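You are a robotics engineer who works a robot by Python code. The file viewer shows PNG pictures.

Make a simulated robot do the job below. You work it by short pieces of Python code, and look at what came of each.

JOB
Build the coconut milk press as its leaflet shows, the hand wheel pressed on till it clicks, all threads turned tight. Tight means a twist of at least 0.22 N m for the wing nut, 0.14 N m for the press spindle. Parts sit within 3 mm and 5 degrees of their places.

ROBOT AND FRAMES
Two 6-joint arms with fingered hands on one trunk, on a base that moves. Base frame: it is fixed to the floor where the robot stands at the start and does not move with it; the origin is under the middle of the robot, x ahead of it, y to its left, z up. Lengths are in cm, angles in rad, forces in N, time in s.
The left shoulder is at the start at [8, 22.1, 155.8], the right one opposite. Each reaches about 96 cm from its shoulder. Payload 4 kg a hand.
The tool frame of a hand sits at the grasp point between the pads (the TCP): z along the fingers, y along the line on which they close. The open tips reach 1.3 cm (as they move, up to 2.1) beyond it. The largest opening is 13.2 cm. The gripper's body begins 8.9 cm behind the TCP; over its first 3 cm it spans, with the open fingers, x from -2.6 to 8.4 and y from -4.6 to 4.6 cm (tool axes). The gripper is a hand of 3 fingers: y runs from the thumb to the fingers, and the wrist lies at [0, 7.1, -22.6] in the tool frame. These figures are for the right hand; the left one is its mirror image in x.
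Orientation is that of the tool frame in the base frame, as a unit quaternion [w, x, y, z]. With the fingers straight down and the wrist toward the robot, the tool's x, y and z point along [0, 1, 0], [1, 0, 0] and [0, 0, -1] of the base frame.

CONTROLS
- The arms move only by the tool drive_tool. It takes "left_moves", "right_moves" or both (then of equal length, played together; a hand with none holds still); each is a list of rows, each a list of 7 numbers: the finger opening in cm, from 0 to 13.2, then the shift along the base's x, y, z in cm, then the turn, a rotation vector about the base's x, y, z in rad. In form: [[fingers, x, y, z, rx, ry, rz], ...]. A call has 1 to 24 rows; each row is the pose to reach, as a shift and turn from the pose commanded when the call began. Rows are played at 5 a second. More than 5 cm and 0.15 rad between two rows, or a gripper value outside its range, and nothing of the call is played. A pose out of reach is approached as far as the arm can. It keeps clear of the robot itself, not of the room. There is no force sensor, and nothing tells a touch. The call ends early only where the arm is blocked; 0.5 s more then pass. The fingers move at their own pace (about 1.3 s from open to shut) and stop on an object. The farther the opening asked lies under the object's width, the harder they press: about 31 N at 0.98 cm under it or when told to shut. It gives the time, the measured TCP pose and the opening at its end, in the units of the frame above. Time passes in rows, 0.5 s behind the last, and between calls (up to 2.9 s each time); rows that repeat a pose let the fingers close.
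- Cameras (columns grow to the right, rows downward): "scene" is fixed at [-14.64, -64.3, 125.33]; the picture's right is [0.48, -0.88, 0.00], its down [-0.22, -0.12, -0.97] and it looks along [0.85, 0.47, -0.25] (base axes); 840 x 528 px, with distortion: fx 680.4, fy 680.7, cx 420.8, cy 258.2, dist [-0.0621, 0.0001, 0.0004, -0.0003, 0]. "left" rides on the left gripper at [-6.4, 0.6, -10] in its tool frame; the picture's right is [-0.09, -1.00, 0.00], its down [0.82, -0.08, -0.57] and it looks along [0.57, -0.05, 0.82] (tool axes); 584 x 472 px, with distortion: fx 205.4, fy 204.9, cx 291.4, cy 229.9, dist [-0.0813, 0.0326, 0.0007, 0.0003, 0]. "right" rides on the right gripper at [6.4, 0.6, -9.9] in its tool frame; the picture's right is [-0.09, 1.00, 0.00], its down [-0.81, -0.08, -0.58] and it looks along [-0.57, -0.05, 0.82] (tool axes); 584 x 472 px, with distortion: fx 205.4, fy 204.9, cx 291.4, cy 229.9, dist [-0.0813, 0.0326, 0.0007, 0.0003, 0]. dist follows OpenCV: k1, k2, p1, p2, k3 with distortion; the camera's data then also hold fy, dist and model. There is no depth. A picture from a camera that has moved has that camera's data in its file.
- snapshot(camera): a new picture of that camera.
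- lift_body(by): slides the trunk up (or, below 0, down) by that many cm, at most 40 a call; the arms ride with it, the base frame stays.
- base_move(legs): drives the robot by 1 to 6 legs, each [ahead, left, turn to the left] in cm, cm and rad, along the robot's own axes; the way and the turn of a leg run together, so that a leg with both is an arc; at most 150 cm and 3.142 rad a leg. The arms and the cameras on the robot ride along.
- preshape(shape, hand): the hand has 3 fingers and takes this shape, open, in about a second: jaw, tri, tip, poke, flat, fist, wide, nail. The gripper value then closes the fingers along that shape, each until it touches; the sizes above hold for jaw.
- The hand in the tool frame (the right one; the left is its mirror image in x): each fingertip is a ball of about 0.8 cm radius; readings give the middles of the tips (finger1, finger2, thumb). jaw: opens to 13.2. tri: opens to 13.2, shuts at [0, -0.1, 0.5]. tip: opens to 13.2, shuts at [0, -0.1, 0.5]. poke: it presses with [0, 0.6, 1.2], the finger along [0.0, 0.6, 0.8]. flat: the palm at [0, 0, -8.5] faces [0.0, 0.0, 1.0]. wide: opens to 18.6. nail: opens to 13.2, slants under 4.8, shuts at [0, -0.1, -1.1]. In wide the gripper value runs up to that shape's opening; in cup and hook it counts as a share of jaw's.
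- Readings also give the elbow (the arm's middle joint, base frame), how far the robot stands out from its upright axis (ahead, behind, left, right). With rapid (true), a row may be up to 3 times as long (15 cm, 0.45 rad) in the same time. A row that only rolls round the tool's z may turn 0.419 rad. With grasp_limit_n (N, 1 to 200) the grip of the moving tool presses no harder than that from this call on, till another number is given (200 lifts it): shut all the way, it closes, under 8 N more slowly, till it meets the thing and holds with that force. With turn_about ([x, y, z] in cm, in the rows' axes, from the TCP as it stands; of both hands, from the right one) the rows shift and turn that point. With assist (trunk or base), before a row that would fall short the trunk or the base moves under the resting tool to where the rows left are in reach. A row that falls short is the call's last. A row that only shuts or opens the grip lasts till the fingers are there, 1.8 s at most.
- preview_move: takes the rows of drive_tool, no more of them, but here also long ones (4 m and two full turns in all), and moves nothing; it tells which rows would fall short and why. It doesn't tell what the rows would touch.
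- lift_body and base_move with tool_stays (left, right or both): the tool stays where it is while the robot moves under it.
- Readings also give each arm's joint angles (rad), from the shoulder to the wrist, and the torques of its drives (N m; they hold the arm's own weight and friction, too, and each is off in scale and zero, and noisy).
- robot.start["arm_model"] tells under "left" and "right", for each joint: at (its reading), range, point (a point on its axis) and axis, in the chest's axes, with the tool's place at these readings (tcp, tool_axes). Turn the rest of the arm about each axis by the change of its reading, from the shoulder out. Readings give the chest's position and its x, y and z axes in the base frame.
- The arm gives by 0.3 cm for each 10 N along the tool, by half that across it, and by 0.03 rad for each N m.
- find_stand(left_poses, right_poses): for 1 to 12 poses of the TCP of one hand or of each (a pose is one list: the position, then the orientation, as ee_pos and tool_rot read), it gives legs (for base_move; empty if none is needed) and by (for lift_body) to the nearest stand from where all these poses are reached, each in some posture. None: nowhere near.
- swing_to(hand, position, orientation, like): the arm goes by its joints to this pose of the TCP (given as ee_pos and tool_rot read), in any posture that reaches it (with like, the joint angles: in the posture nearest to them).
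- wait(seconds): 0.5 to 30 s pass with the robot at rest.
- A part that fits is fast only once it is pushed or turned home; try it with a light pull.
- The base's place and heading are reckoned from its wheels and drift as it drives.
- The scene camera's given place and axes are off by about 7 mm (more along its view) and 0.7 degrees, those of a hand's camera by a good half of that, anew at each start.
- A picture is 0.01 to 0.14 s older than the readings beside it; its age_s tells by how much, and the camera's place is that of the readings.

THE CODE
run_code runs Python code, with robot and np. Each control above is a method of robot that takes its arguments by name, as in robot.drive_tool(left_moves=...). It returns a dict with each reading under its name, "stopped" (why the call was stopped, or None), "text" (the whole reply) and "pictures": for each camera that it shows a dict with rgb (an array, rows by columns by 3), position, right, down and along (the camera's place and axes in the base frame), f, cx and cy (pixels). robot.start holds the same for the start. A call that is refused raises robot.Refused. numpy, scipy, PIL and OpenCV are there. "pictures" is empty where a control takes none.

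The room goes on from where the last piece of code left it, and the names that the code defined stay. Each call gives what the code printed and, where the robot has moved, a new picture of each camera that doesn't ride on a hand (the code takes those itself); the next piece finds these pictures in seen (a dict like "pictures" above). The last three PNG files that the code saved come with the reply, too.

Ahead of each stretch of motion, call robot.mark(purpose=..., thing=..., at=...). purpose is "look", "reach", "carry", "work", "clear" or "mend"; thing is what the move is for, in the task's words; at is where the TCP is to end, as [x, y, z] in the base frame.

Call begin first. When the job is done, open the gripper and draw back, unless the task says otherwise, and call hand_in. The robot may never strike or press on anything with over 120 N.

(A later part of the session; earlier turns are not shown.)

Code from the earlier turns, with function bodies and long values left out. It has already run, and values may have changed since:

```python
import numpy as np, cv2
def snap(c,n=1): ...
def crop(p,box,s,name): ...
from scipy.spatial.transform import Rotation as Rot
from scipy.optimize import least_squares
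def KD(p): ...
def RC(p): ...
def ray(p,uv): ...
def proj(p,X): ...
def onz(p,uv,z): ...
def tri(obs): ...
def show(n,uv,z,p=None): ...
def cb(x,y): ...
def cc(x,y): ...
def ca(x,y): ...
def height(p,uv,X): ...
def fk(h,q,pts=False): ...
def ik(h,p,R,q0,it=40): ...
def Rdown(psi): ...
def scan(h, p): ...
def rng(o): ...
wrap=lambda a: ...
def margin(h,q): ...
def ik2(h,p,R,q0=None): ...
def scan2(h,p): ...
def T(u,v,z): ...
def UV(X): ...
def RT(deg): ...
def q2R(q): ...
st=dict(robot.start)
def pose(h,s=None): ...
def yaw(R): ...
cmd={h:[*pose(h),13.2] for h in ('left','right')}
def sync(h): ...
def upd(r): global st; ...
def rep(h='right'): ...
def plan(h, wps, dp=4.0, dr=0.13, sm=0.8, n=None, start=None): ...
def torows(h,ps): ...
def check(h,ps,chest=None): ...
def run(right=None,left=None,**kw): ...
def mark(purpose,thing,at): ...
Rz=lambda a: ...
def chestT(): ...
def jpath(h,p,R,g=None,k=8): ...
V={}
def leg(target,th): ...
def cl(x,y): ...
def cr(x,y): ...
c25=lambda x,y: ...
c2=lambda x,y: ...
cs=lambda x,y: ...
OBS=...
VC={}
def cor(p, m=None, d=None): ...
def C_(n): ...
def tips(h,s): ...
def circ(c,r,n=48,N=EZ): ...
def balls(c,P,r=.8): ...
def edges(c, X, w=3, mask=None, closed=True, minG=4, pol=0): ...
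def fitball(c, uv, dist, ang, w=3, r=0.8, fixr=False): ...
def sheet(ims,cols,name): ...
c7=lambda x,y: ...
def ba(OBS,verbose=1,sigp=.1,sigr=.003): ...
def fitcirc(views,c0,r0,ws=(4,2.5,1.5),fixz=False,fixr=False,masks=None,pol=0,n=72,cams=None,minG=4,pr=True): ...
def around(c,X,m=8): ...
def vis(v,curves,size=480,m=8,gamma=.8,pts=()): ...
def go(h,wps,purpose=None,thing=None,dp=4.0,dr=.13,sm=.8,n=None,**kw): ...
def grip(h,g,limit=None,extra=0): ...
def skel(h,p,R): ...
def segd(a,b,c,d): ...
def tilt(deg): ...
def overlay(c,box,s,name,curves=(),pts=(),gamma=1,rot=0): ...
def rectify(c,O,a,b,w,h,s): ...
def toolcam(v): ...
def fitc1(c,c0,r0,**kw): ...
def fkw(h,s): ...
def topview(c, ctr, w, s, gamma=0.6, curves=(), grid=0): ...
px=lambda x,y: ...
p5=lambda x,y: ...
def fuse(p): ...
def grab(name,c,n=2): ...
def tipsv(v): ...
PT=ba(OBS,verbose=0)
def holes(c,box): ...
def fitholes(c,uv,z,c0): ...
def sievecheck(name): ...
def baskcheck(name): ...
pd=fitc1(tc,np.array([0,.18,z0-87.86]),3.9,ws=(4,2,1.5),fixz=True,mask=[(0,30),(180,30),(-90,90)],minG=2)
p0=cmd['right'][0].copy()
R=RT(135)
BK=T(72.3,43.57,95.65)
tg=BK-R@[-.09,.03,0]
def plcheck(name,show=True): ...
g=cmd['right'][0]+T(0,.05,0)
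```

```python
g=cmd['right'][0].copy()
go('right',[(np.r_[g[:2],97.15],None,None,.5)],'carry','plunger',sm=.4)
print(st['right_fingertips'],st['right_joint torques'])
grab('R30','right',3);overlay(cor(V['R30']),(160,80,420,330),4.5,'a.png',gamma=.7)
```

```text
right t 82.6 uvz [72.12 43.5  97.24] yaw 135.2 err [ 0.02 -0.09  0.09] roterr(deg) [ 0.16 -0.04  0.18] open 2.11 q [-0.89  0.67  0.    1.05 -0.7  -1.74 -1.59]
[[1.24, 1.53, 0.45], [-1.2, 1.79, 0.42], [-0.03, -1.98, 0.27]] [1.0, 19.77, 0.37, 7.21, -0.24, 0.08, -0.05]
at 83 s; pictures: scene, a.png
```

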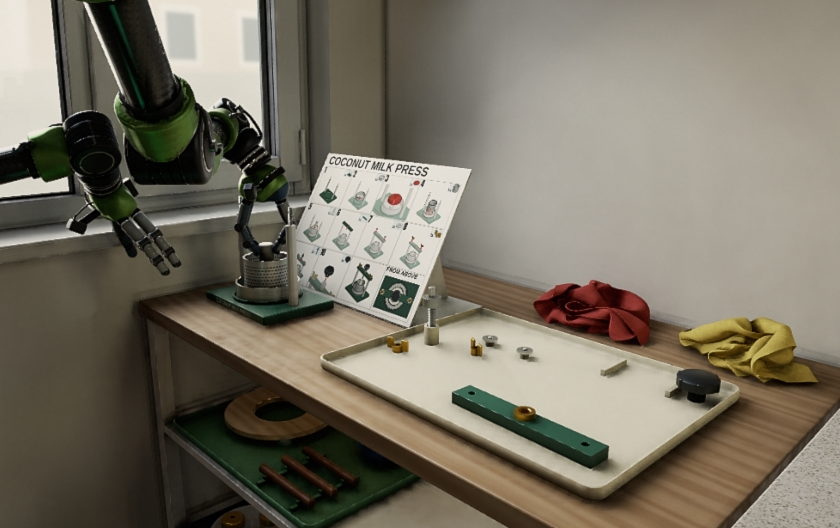

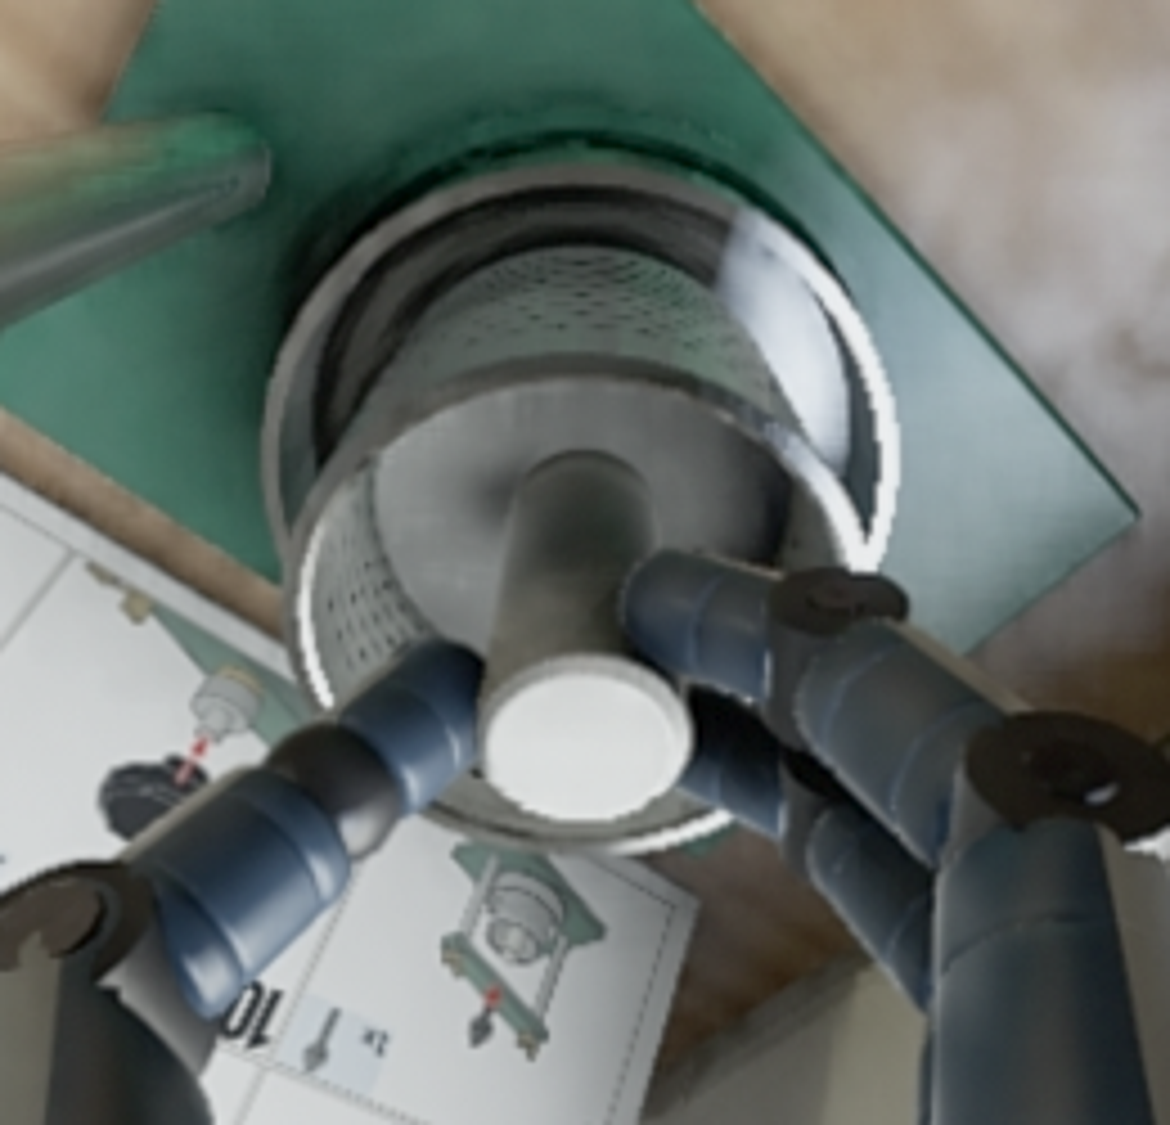

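```python
p0=cmd['right'][0]+[0,0,.2];R=cmd['right'][1]
mark('clear','plunger',p0+[0,0,11.5])
run(right=[(p0,R,3.4),(p0+[0,0,.5],R,5.5)])
r=upd(robot.lift_body(by=11.3))
for h in cmd: cmd[h][0]=cmd[h][0]+[0,0,11.3]
rep();rep('left');print(st['chest position'],st['trunk travel left (down, up)'])
grab('R31','right',4);grab('L31','left',4);grab('S31','scene',3)
overlay(C_('R31'),(100,40,484,340),3.5,'a.png',[],[PT[k] for k in PT],gamma=.8)
overlay(C_('L31'),(150,110,400,380),4.5,'b.png',[],[PT[k] for k in PT],gamma=.9,rot=180)
BARC=(PT['h1']+PT['h2'])/2
for z in (88,91,94): print(z,scan2('right',chestT()[0].T@(np.r_[BARC[:2],z]-chestT()[1]))[:37])
```

```text
right t 85.5 uvz [ 72.1   43.4  109.04] yaw 135.2 err [-0.   -0.19 -0.11] roterr(deg) [0.1  0.06 0.18] open 5.47 q [-0.89  0.67  0.    1.07 -0.71 -1.75 -1.6 ]
left t 85.5 uvz [ 51.66  47.88 109.16] yaw -88.3 err [ 0.16 -0.12 -0.14] roterr(deg) [ 0.08  0.   -0.06] open 13.21 q [-0.36 -0.69  0.    2.48 -0.8  -1.64 -1.12]
[27.39, 15.95, 157.2] [-82.4, 1.6]
88 #################################.###
91 ###########++.....++#############.###
94 ##########+.........++###########.###
at 85 s; pictures: scene, a.png, b.png
```

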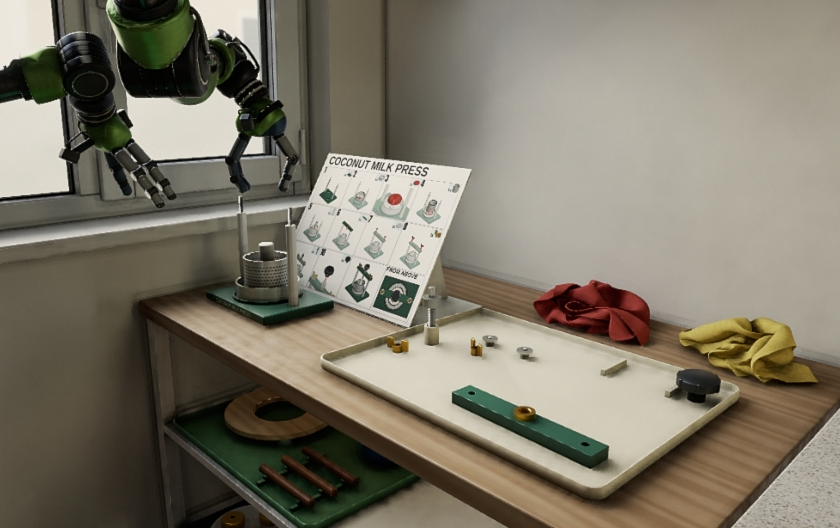

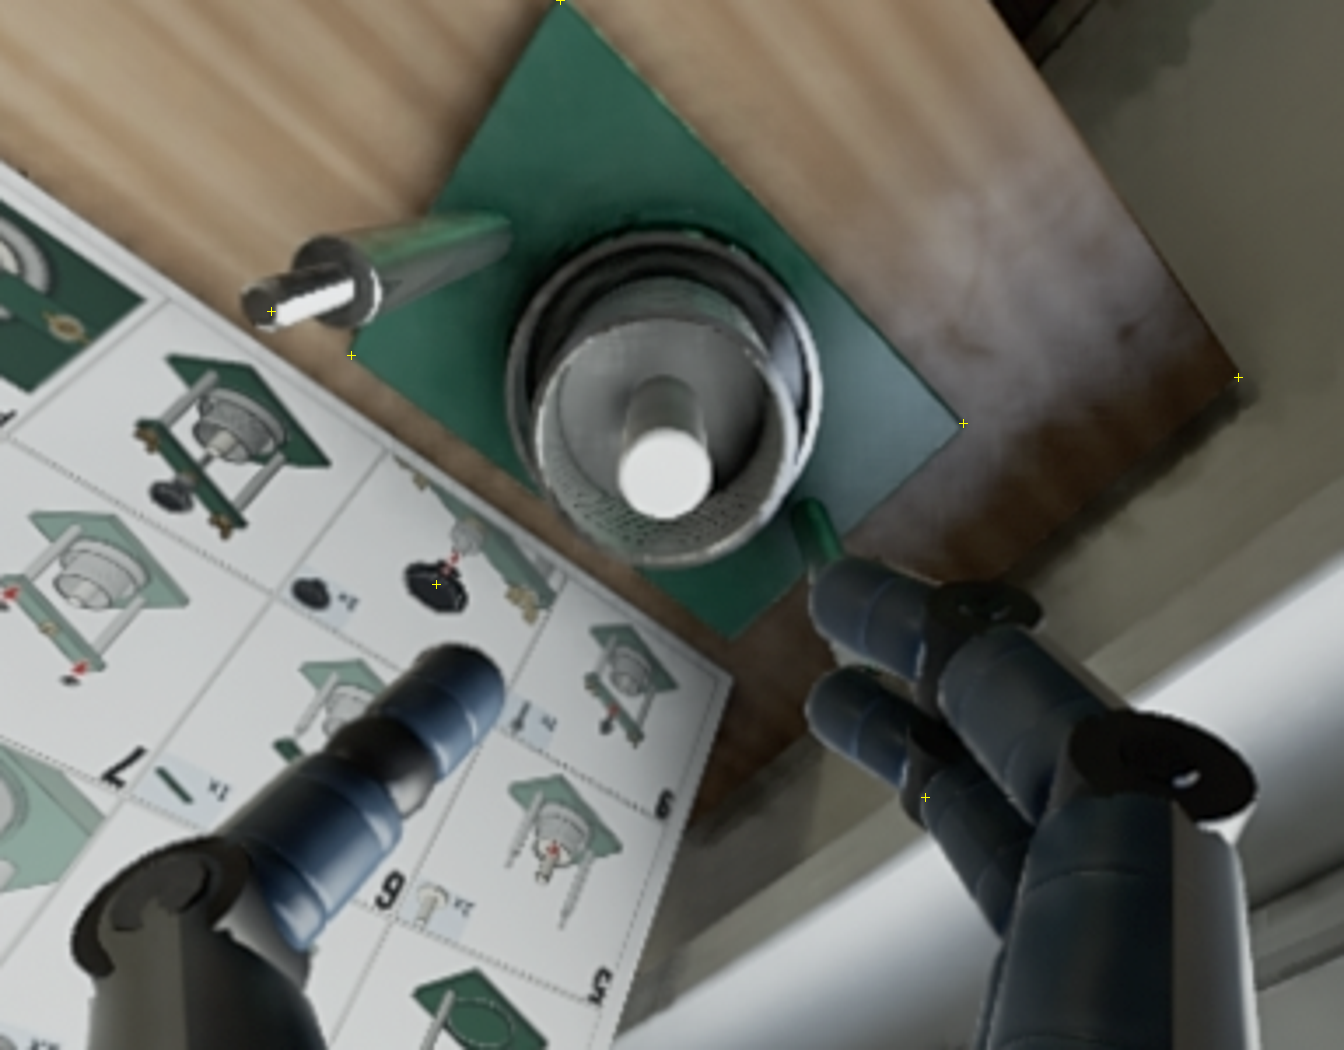

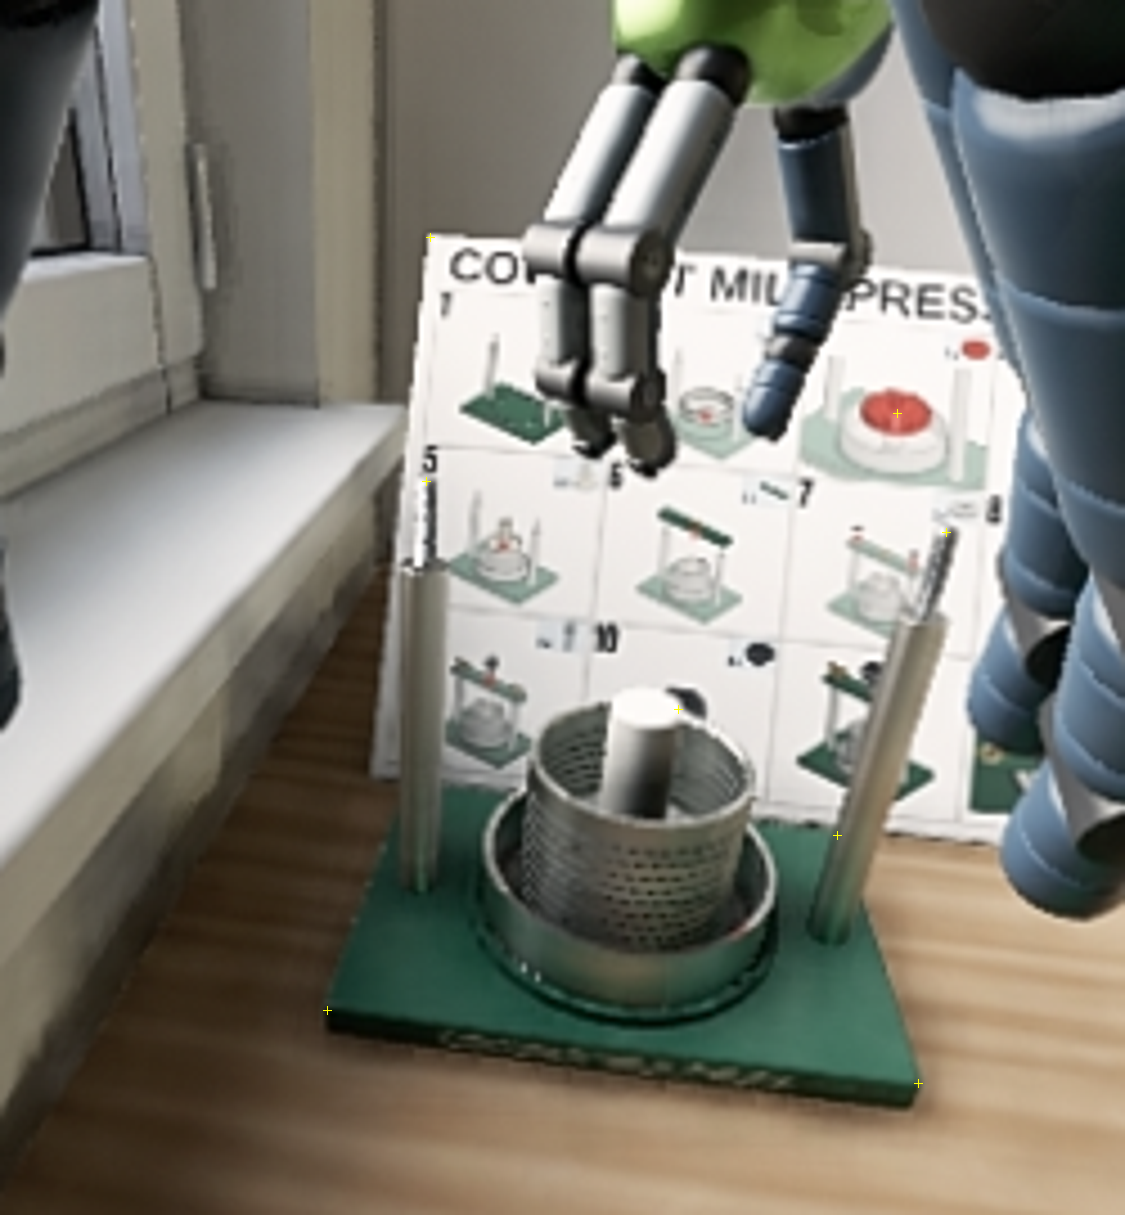

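```python
w=[(T(71.5,29,109.3),RT(132),6),(T(69.5,-2,102),RT(88),6),(np.r_[BARC[:2],95.5]+T(0,1.5,0),RT(48),6),(np.r_[BARC[:2],91.3],RT(12),6)]
ps=plan('right',w);print(len(ps),check('right',ps)[0])
go('right',w,'reach','cross bar')
grab('R32','right',4);c=cor(V['R32'])
overlay(c,(0,0,584,472),2.4,'a.png',balls(c,tipsv('R32')),[PT[k] for k in PT],gamma=.9)
```

```text
24 [0.24 0.22 0.19 0.18 0.17 0.15 0.14 0.13 0.13 0.14 0.15 0.17 0.18 0.18 0.17 0.18 0.18 0.17 0.15 0.12 0.09 0.08 0.07 0.06]
right t 90.9 uvz [ 67.61 -21.22  91.41] yaw 11.8 err [ 0.04 -0.39  0.11] roterr(deg) [-0.16 -0.04 -0.16] open 5.95 q [ 0.43  0.37  0.    1.03 -0.43 -1.96 -0.68]
at 91 s; pictures: scene, a.png
```

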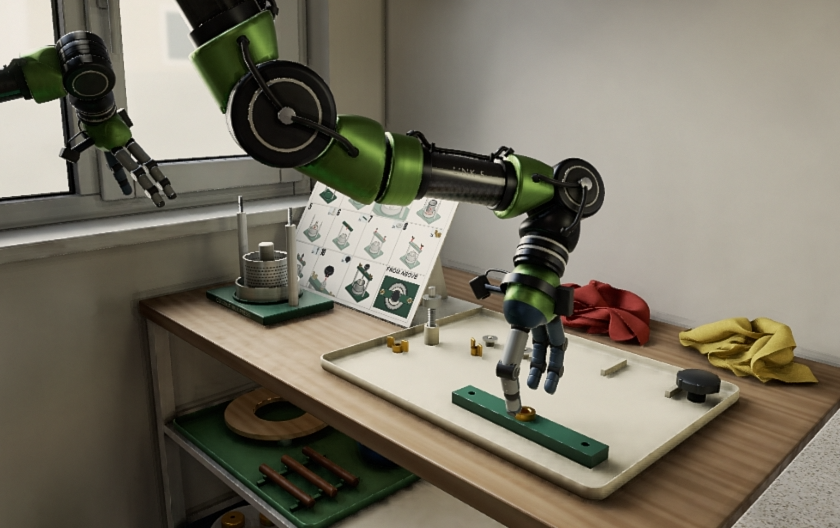

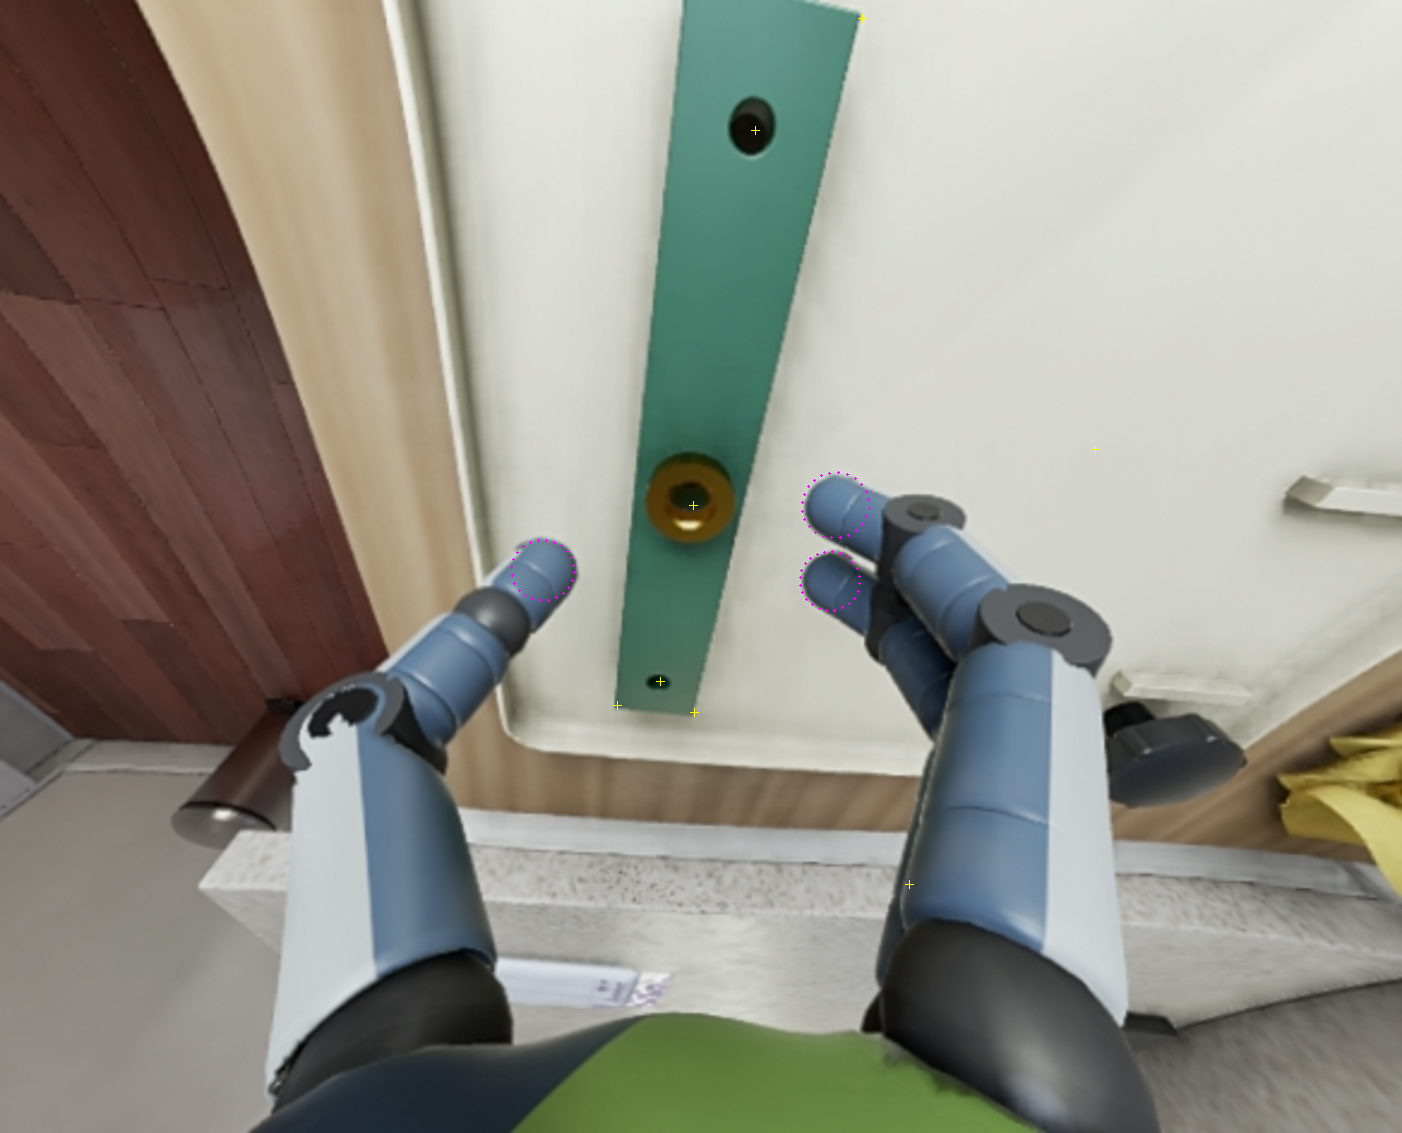

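```python
def pickc(v,X,r,ws=(3,1.5),**kw):
    c=C_(v);x=fitc1(c,np.array(X),r,ws=ws,fixz=True,n=36,**kw);return proj(c,x[:3]),x
for v in ('R32','R25','R19','R4'):
    for n,r in (('h1',.45),('h2',.45)):
        c=C_(v);uv=proj(c,PT[n])
        if 10<uv[0]<574 and 10<uv[1]<300:
            OBS[n][v],x=pickc(v,PT[n],r,pol=1);print(v,n,UV(x[:3]),round(x[3],3))
c24=lambda x,y:(x/2.4-.5,y/2.4-.5);c23=lambda x,y:(x/2.3-.5,y/2.3-.5)
OBS['bc4']['R32']=c24(860,12);OBS['bc1']['R32']=c24(615,709);OBS['bc2']['R32']=c24(693,714)
OBS['boss']['R32']=c24(689,502);OBS['boss']['R25']=c23(997,337)
OBS['bc1']['R25']=c23(794,124);OBS['bc2']['R25']=c23(738,229);OBS['bc3']['R25']=c23(1181,416);OBS['bc4']['R25']=c23(1112,474)
OBS['bc3']['R19']=c23(536,107);OBS['bc4']['R19']=c23(488,212);OBS['washer1']['R19']=c23(534,620);OBS['spindle']['R19']=c23(714,755);OBS['nut1']['R19']=c23(799,545)
c35=lambda x,y:(100+x/3.5-.5,40+y/3.5-.5)
OBS['studR']['R31']=c35(263,308);OBS['pl_nl']['R31']=c35(965,428);OBS['pl_fr']['R31']=c35(352,358);OBS['leaf_wheel']['R31']=c35(436,588)
l45=lambda x,y:(400-x/4.5-.5,380-y/4.5-.5)
OBS['studR']['L31']=l45(947,532);OBS['studL']['L31']=l45(426,481);OBS['pl_nl']['L31']=l45(327,1009);OBS['pl_nr']['L31']=l45(919,1080);OBS['leaf_tl']['L31']=l45(429,235);OBS['leaf_red']['L31']=l45(896,413)
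PT=ba(OBS,sigp=.07,sigr=.002)
print(np.linalg.norm(PT['h1']-PT['h2']),np.linalg.norm(PT['studL']-PT['studR']))
```

```text
R32 h1 [ 67.88 -11.94  87.98] 0.486
R32 h2 [ 67.06 -29.68  88.02] 0.465
R25 h1 [ 67.89 -11.99  87.98] 0.462
R25 h2 [ 67.1  -29.55  88.02] 0.472
R19 h1 [ 67.98 -12.01  87.98] 0.485
R4 h1 [ 68.   -11.97  87.98] 0.487
right [ 0.2  -0.75 -0.62] [0.1  0.13 0.02]
left [ 0.09  0.08 -0.09] [0.11 0.04 0.2 ]
scene [ 0.02 -0.67  0.36] [ 0.63  1.12 -0.23]
L2 [-0.01  0.02  0.06] [ 0.07 -0.02  0.03]
L3 [ 0.03 -0.02 -0.01] [-0.07  0.01  0.05]
L31 [-0.01 -0.   -0.  ] [ 0.02  0.03 -0.05]
L7 [0.03 0.01 0.05] [-0.03 -0.03  0.01]
R10 [-0.07 -0.03  0.03] [ 0.06  0.02 -0.03]
R19 [-0.01  0.04 -0.02] [0.   0.03 0.05]
R2 [ 0.02  0.07 -0.02] [ 0.07  0.02 -0.06]
R25 [ 0.01 -0.05  0.06] [ 0.02 -0.02 -0.08]
R3 [ 0.04  0.02 -0.02] [ 0.06 -0.03 -0.04]
R31 [ 0.02  0.03 -0.07] [-0.1   0.06  0.01]
R32 [ 0.02 -0.02 -0.04] [ 0.04 -0.03  0.02]
R4 [-0.02 -0.05  0.01] [ 0.01 -0.07  0.02]
R7 [-0.04 -0.01 -0.02] [-0.05 -0.05  0.16]
tips [ 1.09 -1.57 -0.79  1.11 -0.7   0.71 -0.43 -1.18  0.91 -0.48 -0.71  0.96 -1.48  0.03 -0.37 -0.39  0.43  0.65 -1.94  0.08  0.22 -1.21 -0.35  0.69
 -0.34 -0.11]
h1 [ 67.93 -11.95  87.99] {'R2': (0.3, 0.2), 'R3': (0.1, 0.5), 'S2': (-0.1, 0.1), 'R4': (-0.0, -0.4), 'R32': (0.1, -0.1), 'R25': (-0.1, -0.1), 'R19': (-0.1, -0.0)}
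h2 [ 67.12 -29.57  88.04] {'R2': (0.3, 0.1), 'R3': (0.1, 0.0), 'S2': (-0.2, -0.0), 'R32': (0.0, 0.2), 'R25': (-0.2, -0.1)}
boss [ 67.52 -20.78  88.72] {'R2': (0.0, 0.1), 'R3': (0.2, -0.2), 'S2': (-0.3, 1.0), 'R32': (0.4, 0.5), 'R25': (0.3, 0.3)}
bc1 [ 65.38 -31.41  88.02] {'R2': (0.1, -0.4), 'R3': (-0.0, -0.1), 'S2': (0.3, -0.5), 'R32': (0.0, -0.6), 'R25': (-0.1, 0.0)}
bc2 [ 68.72 -31.61  87.9 ] {'R2': (-0.2, 0.5), 'R3': (0.3, -0.0), 'S2': (0.2, -0.3), 'R32': (-0.2, -0.1), 'R25': (-0.1, -0.3)}
bc3 [ 66.36 -10.01  88.03] {'R2': (0.1, -0.5), 'R3': (0.1, -0.7), 'S2': (0.2, -1.1), 'R4': (-0.5, -0.2), 'R25': (0.2, 0.3), 'R19': (0.3, 0.1)}
bc4 [ 69.68 -10.06  87.94] {'R2': (0.4, 0.2), 'R3': (-0.3, -0.0), 'S2': (-0.3, 0.2), 'R4': (0.2, 0.1), 'R32': (-0.3, -0.0), 'R25': (-0.3, 0.2), 'R19': (-0.3, 0.2)}
plunger [ 75.88 -30.89  94.81] {'R2': (-0.2, 0.3), 'R3': (-0.3, 0.1), 'S2': (-0.5, 0.3)}
washer2 [85.74 -6.96 87.73] {'R2': (-0.1, -0.2), 'R3': (-0.1, -0.1), 'S2': (-0.0, 0.2), 'R4': (0.1, 0.3), 'R10': (-0.0, 0.0)}
washer1 [85.91  0.06 87.63] {'R2': (0.3, 0.0), 'R3': (0.3, 0.2), 'S2': (-0.3, 0.2), 'R10': (-0.1, 0.1), 'R19': (-0.3, -0.2)}
bowlboss [ 79.79 -18.09  87.47] {'R2': (-0.1, -0.2), 'R3': (-0.1, 0.3), 'S2': (0.1, 0.1), 'R4': (0.2, -0.1)}
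spindle [79.74  7.23 95.83] {'S2': (0.1, 0.4), 'L3': (0.1, 0.3), 'R4': (-0.1, 0.3), 'L7': (0.1, 0.5), 'R10': (-0.0, -0.1), 'R19': (0.3, -0.3)}
studR [ 71.95  34.71 105.93] {'L2': (-0.3, -0.3), 'S2': (0.0, -0.3), 'R7': (-0.2, -0.3), 'R31': (0.3, 0.3), 'L31': (-0.0, 0.1)}
studL [ 72.25  52.36 105.96] {'L2': (-0.0, -0.1), 'S2': (0.0, 0.0), 'L31': (0.0, 0.1)}
pl_nl [64.93 54.46 87.72] {'L2': (0.5, 0.4), 'L3': (-0.3, -0.5), 'S2': (0.1, -0.8), 'L7': (0.2, -0.0), 'R31': (-0.3, -0.4), 'L31': (0.0, 0.1)}
pl_nr [64.67 32.77 87.89] {'L2': (-0.5, 0.4), 'S2': (0.0, 0.1), 'R7': (0.2, 0.1), 'L31': (0.1, -0.3)}
pl_fr [79.42 32.59 87.71] {'R2': (-0.8, 0.2), 'R3': (-0.8, 0.0), 'S2': (-0.4, 0.2), 'R7': (0.2, 0.4), 'R10': (0.5, 0.1), 'R31': (-0.3, -0.2)}
leaf_red [ 92.85  30.5  105.8 ] {'L2': (0.0, 0.2), 'S2': (-0.2, -0.3), 'R3': (-0.1, -0.2), 'L31': (-0.1, 0.0)}
leaf_wheel [84.47 40.64 91.16] {'L2': (-0.0, -0.7), 'L3': (0.2, 0.0), 'S2': (-0.2, -0.1), 'R3': (0.3, 0.1), 'L7': (-0.2, 0.4), 'R10': (-0.3, 0.1), 'R31': (0.0, -0.2)}
leaf_tl [ 96.97  56.58 112.6 ] {'L2': (0.2, 0.3), 'S2': (-0.0, -0.0), 'R2': (-0.1, 0.0), 'R7': (0.3, 0.2), 'L7': (-0.6, -0.4), 'L31': (-0.2, -0.2)}
tab_nl [55.03 63.39 85.78] {'L2': (0.4, -0.1), 'L3': (-0.0, 0.2), 'S2': (0.2, -0.0), 'R7': (-0.4, -0.9), 'L7': (0.2, 0.0)}
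knob [87.25  7.13 88.41] {'R10': (-0.1, 0.0), 'R3': (0.2, -0.2), 'R2': (-0.0, 0.1)}
nut2 [81.4  -0.9  87.48] {'R10': (0.0, -0.2), 'R3': (0.9, 0.9), 'R2': (0.6, 0.0), 'S2': (1.3, 0.9)}
nut1 [73.41  8.23 87.52] {'R10': (-0.1, 0.0), 'R2': (-0.1, -0.4), 'S2': (0.4, -0.0), 'R19': (0.4, 0.1)}
nut2a [80.58 -2.58 88.5 ] {'R10': (0.1, -0.0), 'S2': (0.4, -0.1)}
17.63851213252809 17.64569221205572
at 91 s; pictures: none, as the robot has not moved
```

```python
BARC=(PT['h1']+PT['h2'])/2;g=BARC+T(-.03,.25,0);g[2]=88.1;R=RT(-2.6)
go('right',[(np.r_[g[:2],89.6],RT(1),5.6,1.2),(g,R,5.0,1.0)],'reach','cross bar',sm=.5);print(st['right_fingertips'],st['right_joint torques'])
```

```text
right t 93.0 uvz [ 67.51 -20.67  88.01] yaw -2.6 err [ 0.02 -0.16 -0.09] roterr(deg) [-0.11  0.23 -0.02] open 5.05 q [ 0.45  0.44  0.    0.81 -0.28 -1.9  -0.41]
[[1.15, 3.36, 0.52], [-1.26, 3.31, 0.53], [0.0, -3.38, 0.44]] [0.66, 16.98, 0.44, 7.41, -0.19, -0.7, -0.07]
at 93 s; pictures: scene
```

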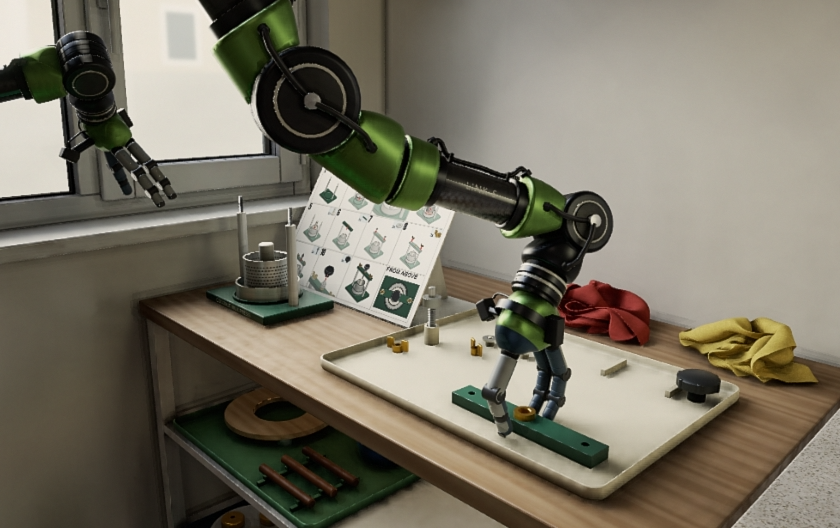

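```python
mark('reach','cross bar',cmd['right'][0])
grip('right',2.0,16,extra=2)
grab('R33','right',3)
p0=cmd['right'][0].copy()
go('right',[(p0+[0,0,1.2],None,None,.8),(p0+[0,0,3.2],RT(12),None,1.5)],'carry','cross bar',sm=.5);print(st['right_fingertips'])
grab('R34','right',3)
sheet([overlay(toolcam(v),(190,0,400,340),3.2,None,[circ([8.82,0,0.03],.47),circ([-8.82,0,.03],.47)],gamma=.9) for v in ('R33','R34')],2,'a.png')
```

```text
open 3.14 tips [[1.22, 2.36, 0.47], [-1.25, 2.24, 0.51], [0.02, -2.24, 0.3]] t 94.3
right t 95.9 uvz [ 67.57 -20.68  90.93] yaw 11.8 err [ 0.08 -0.17 -0.37] roterr(deg) [ 0.02  0.26 -0.16] open 3.05 q [ 0.42  0.36  0.    1.03 -0.42 -1.96 -0.68]
[[1.22, 2.36, 0.47], [-1.25, 2.24, 0.51], [-0.03, -2.25, 0.37]]
at 96 s; pictures: scene, a.png
```

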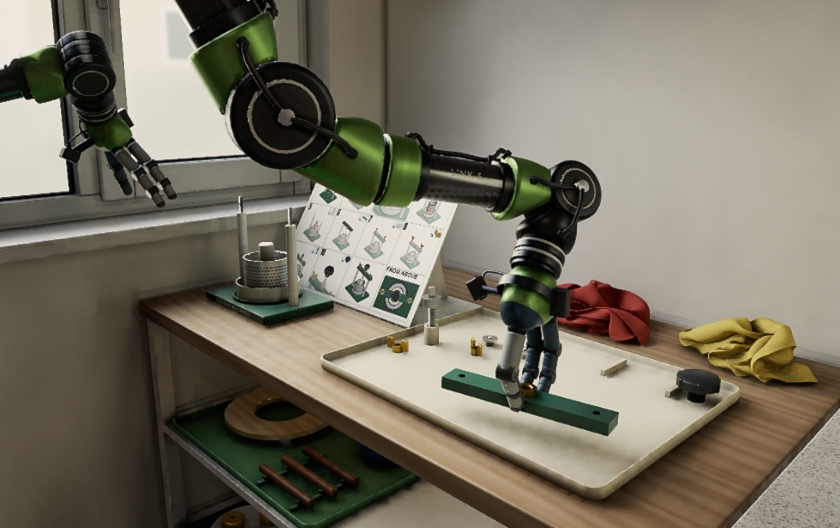

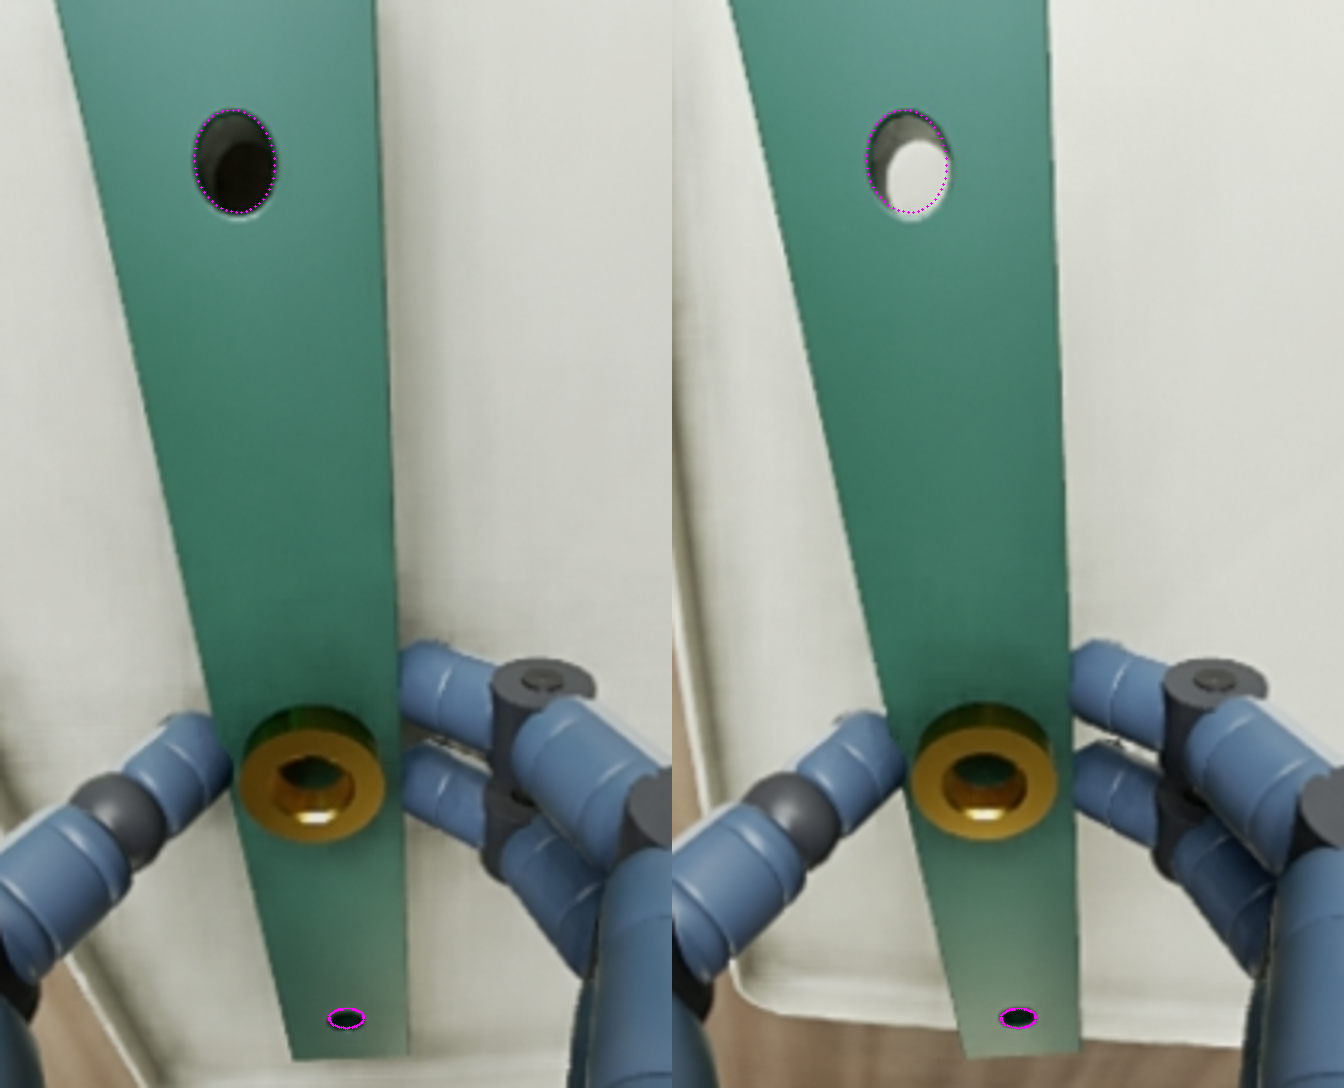

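```python
SC=(PT['studL']+PT['studR'])/2;tg=SC+T(.02,.17,0)
w=[(np.r_[BARC[:2],95.5]+T(0,1.5,0),RT(48),None),(T(68.5,-4,102.5),RT(92),None),(T(70.5,20,109.5),RT(145),None),(np.r_[tg[:2],110]-T(0,3,0),RT(176),None),(np.r_[tg[:2],109.5],RT(179),None,2),(np.r_[tg[:2],108.2],RT(179),None,1)]
ps=plan('right',w);print(len(ps),check('right',ps)[0])
go('right',w,'carry','cross bar')
grab('R35','right',4);grab('L35','left',3);grab('S35','scene',3);VC['L35']=VC['L31']
c=cor(V['R35']);cv=[circ(PT[k],.4,24) for k in ('studL','studR')]
sheet([overlay(c,(190,0,400,340),3.2,None,cv,gamma=.8),overlay(c,(225,10,305,110),8.4,None,cv,gamma=.7)],2,'a.png')
sheet([overlay(C_('L35'),(170,235,330,315),8,None,cv,gamma=1,rot=180),overlay(C_('S35'),(215,165,325,225),11.6,None,cv,gamma=.7)],1,'b.png')
```

```text
28 [0.05 0.06 0.08 0.11 0.14 0.17 0.18 0.19 0.2  0.21 0.22 0.23 0.24 0.25 0.26 0.27 0.29 0.31 0.33 0.36 0.4  0.45 0.5  0.55 0.6  0.63 0.65 0.66]
right t 103.3 uvz [ 72.13  43.56 108.06] yaw 178.8 err [ 0.01 -0.14 -0.14] roterr(deg) [ 0.18 -0.14 -0.22] open 3.03 q [-0.87  0.5   0.    1.32 -0.53 -1.36 -2.27]
at 103 s; pictures: scene, a.png, b.png
```

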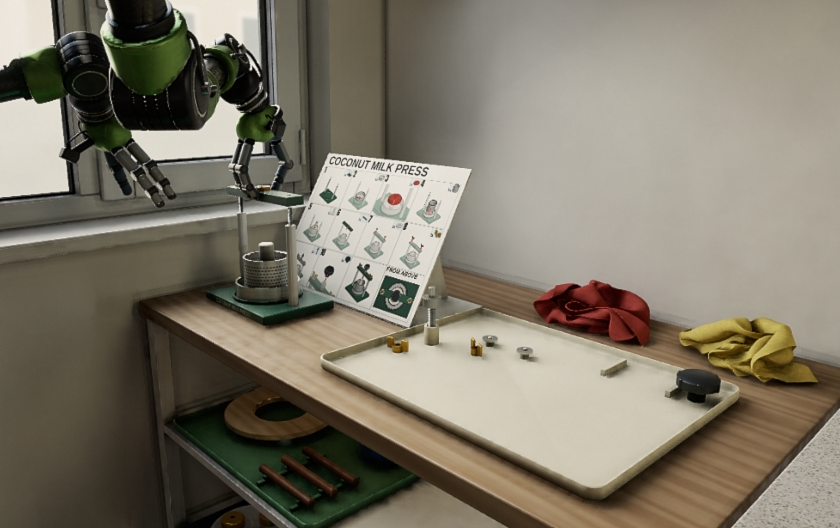

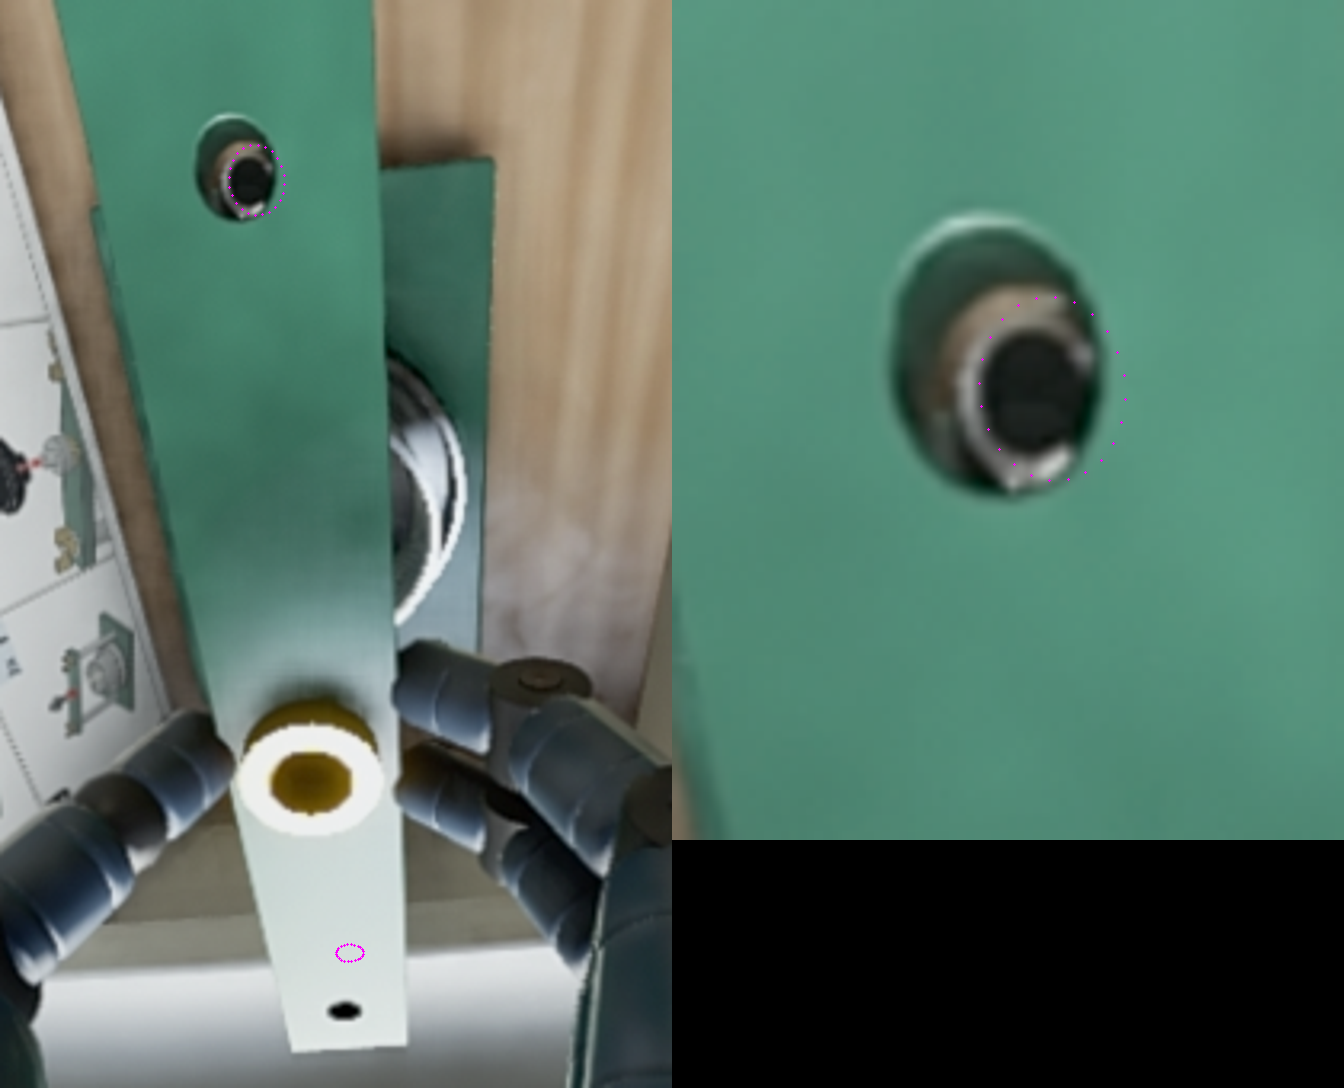

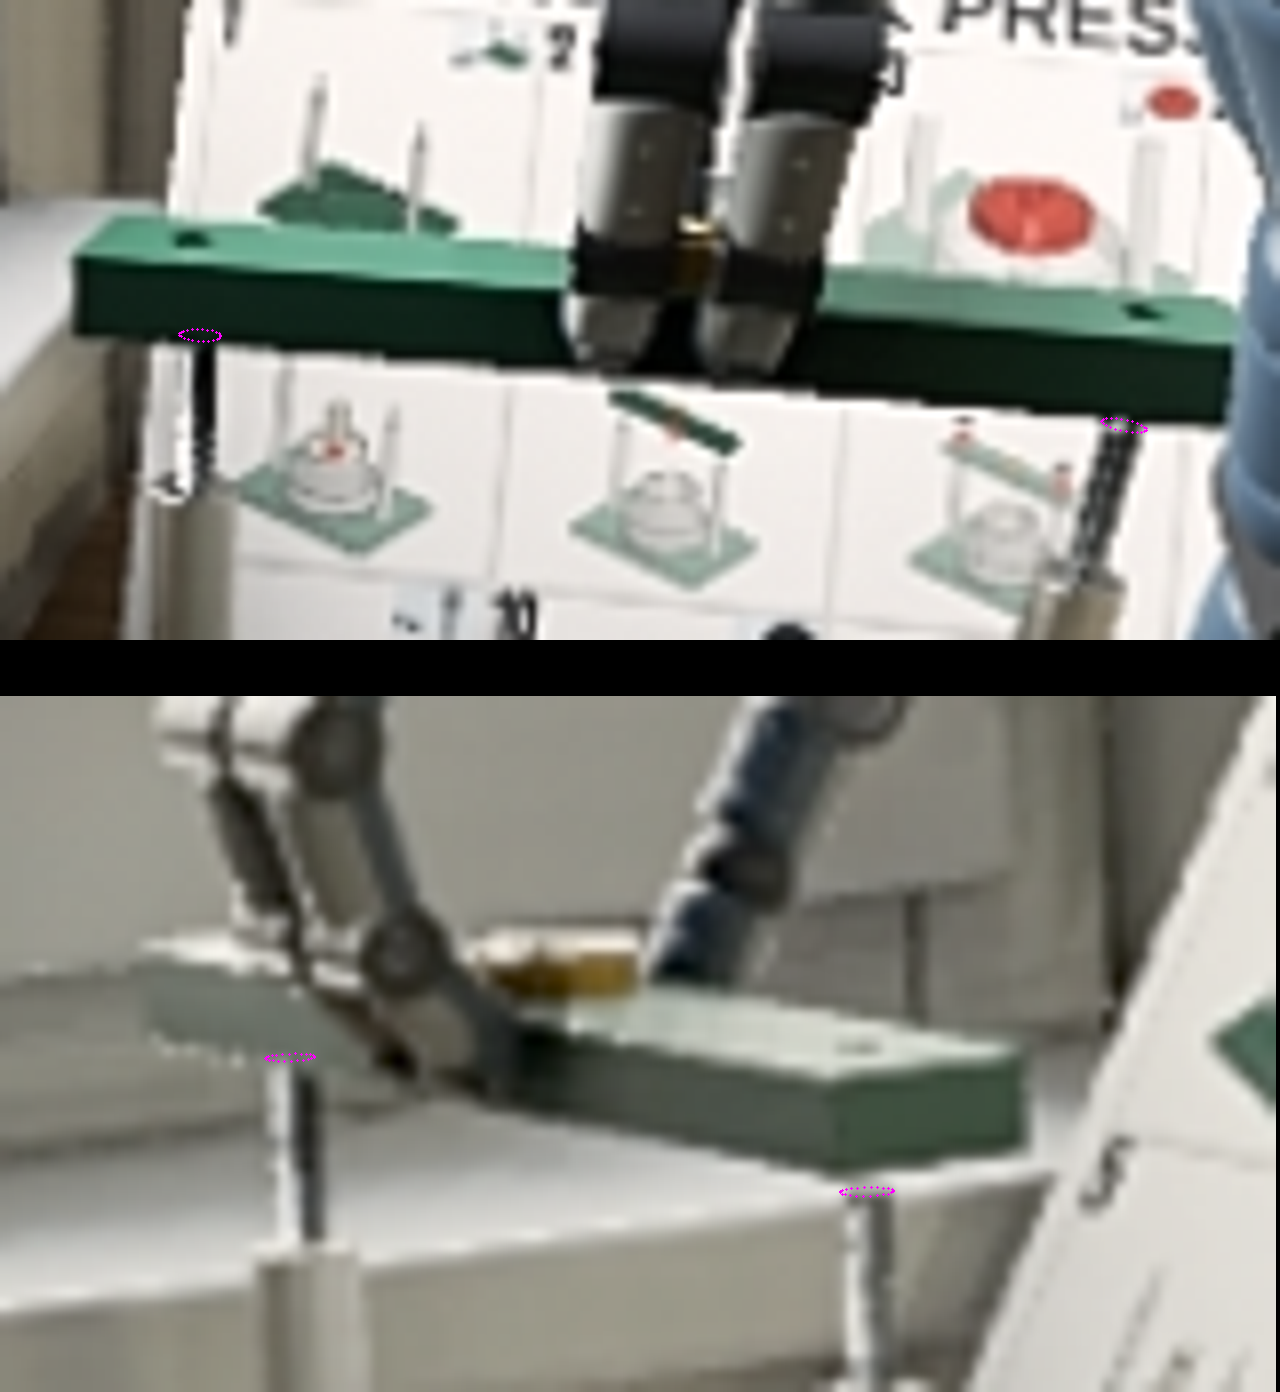

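```python
def fitline(c,A,B,w=3,n=30,pol=0):
    X=np.linspace(A,B,n);E,N,I=edges(c,X,w,closed=False,pol=pol);return E
def barpose(name,x0=None,show=None):
    tc=toolcam(name)
    def model(x):
        R=Rot.from_rotvec([0,x[3],x[4]]).as_matrix();f=lambda P:np.array(P)@R.T+x[:3]
        return [(f(circ([8.82,0,0],x[5],32)),True),(f(circ([-8.82,0,0],x[5],24)),True),(f(np.linspace([10,x[6],0],[3.5,x[6],0],25)),False),(f(np.linspace([10,-x[6],0],[3.5,-x[6],0],25)),False),
                (f(np.linspace([-5.5,x[6],0],[-10.2,x[6],0],10)),False),(f(np.linspace([-5.5,-x[6],0],[-10.2,-x[6],0],10)),False)],f
    x=np.array([0,0,.05,.025,0,.48,1.66]) if x0 is None else x0.copy()
    for w in (3,2,1.5):
        dat=[edges(tc,X,w,closed=cl_) for X,cl_ in model(x)[0]]
        def res(y): return np.concatenate([np.sum((proj(tc,X[I])-E)*N,1) for (X,_),(E,N,I) in zip(model(y)[0],dat) if len(I)]+[[(y[6]-1.66)*20]])
        s=least_squares(res,x,loss='cauchy',f_scale=.4);x=s.x
    if show: overlay(tc,(190,0,400,340),3.2,show,[X for X,_ in model(x)[0]],gamma=.8)
    return x,model(x)[1]
x33,_=barpose('R33',np.array([0,0,.05,0,0,.48,1.66]));x35,f=barpose('R35',show='a.png');print(x33,np.degrees(x33[3:5]));print(x35,np.degrees(x35[3:5]))
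def barcheck(name,x0):
    x,f=barpose(name,x0);c=cor(V[name]);p,R=V[name]['tool'];W=lambda P:p+R@f(P)
    hn,hf=W([8.82,0,1.43]),W([-8.82,0,1.43])
    s=fitc1(c,PT['studR']+T(.1,.03,0),.28,ws=(2,1.2),fixz=True,n=24,pol=1)
    E=fitline(c,T(64.62,33.2,88),T(64.85,47,88),w=4,pol=0);X=UV(onz(c,E,88).T[:, :].T[0]) if False else np.array([UV(t) for t in onz(c,E,88)])
    a=least_squares(lambda a:a[0]*(X[:,1]-43)+a[1]-X[:,0],[0,64.8],loss='cauchy',f_scale=.04).x
    d=UV(hf-hn)
    print('near hole',UV(hn),'stud',UV(s[:3]),round(s[3],2),'far hole',UV(hf),'bar dir %.2f'%np.degrees(d[0]/d[1]),'plate dir %.2f'%np.degrees(a[0]),a[1],len(X))
    return x
barcheck('R35',x35)
for v in ('R31','R7','R27','R15','R18','R23'):
    c=C_(v);E=fitline(c,T(64.62,33.5,88),T(64.95,53.5 if v!='R7' else 43,88),w=4);X=np.array([UV(t) for t in onz(c,E,88)])
    a=least_squares(lambda a:a[0]*(X[:,1]-43)+a[1]-X[:,0],[0,64.8],loss='cauchy',f_scale=.04).x;print(v,np.degrees(a[0]),a[1],len(X))
```

```text
[-0.03  0.01 -0.06  0.    0.    0.48  1.69] [0.17 0.08]
[-0.11 -0.02  0.08  0.03  0.    0.47  1.66] [1.51 0.2 ]
near hole [ 72.03  34.84 106.75] stud [ 72.08  34.72 105.93] 0.29 far hole [ 72.46  52.47 106.32] bar dir 1.39 plate dir 0.95 64.8398192584276 30
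R31 1.6041397101282464 64.77050111763074 30
R7 0.9786387552278397 64.66185199074783 30
R27 1.8752647303275838 64.6718411385389 30
R15 1.754682463035869 64.72727471494392 27
R18 1.8372057034600089 64.753003501231 27
R23 1.6239688689059817 64.77540578962468 28
at 103 s; pictures: a.png
```

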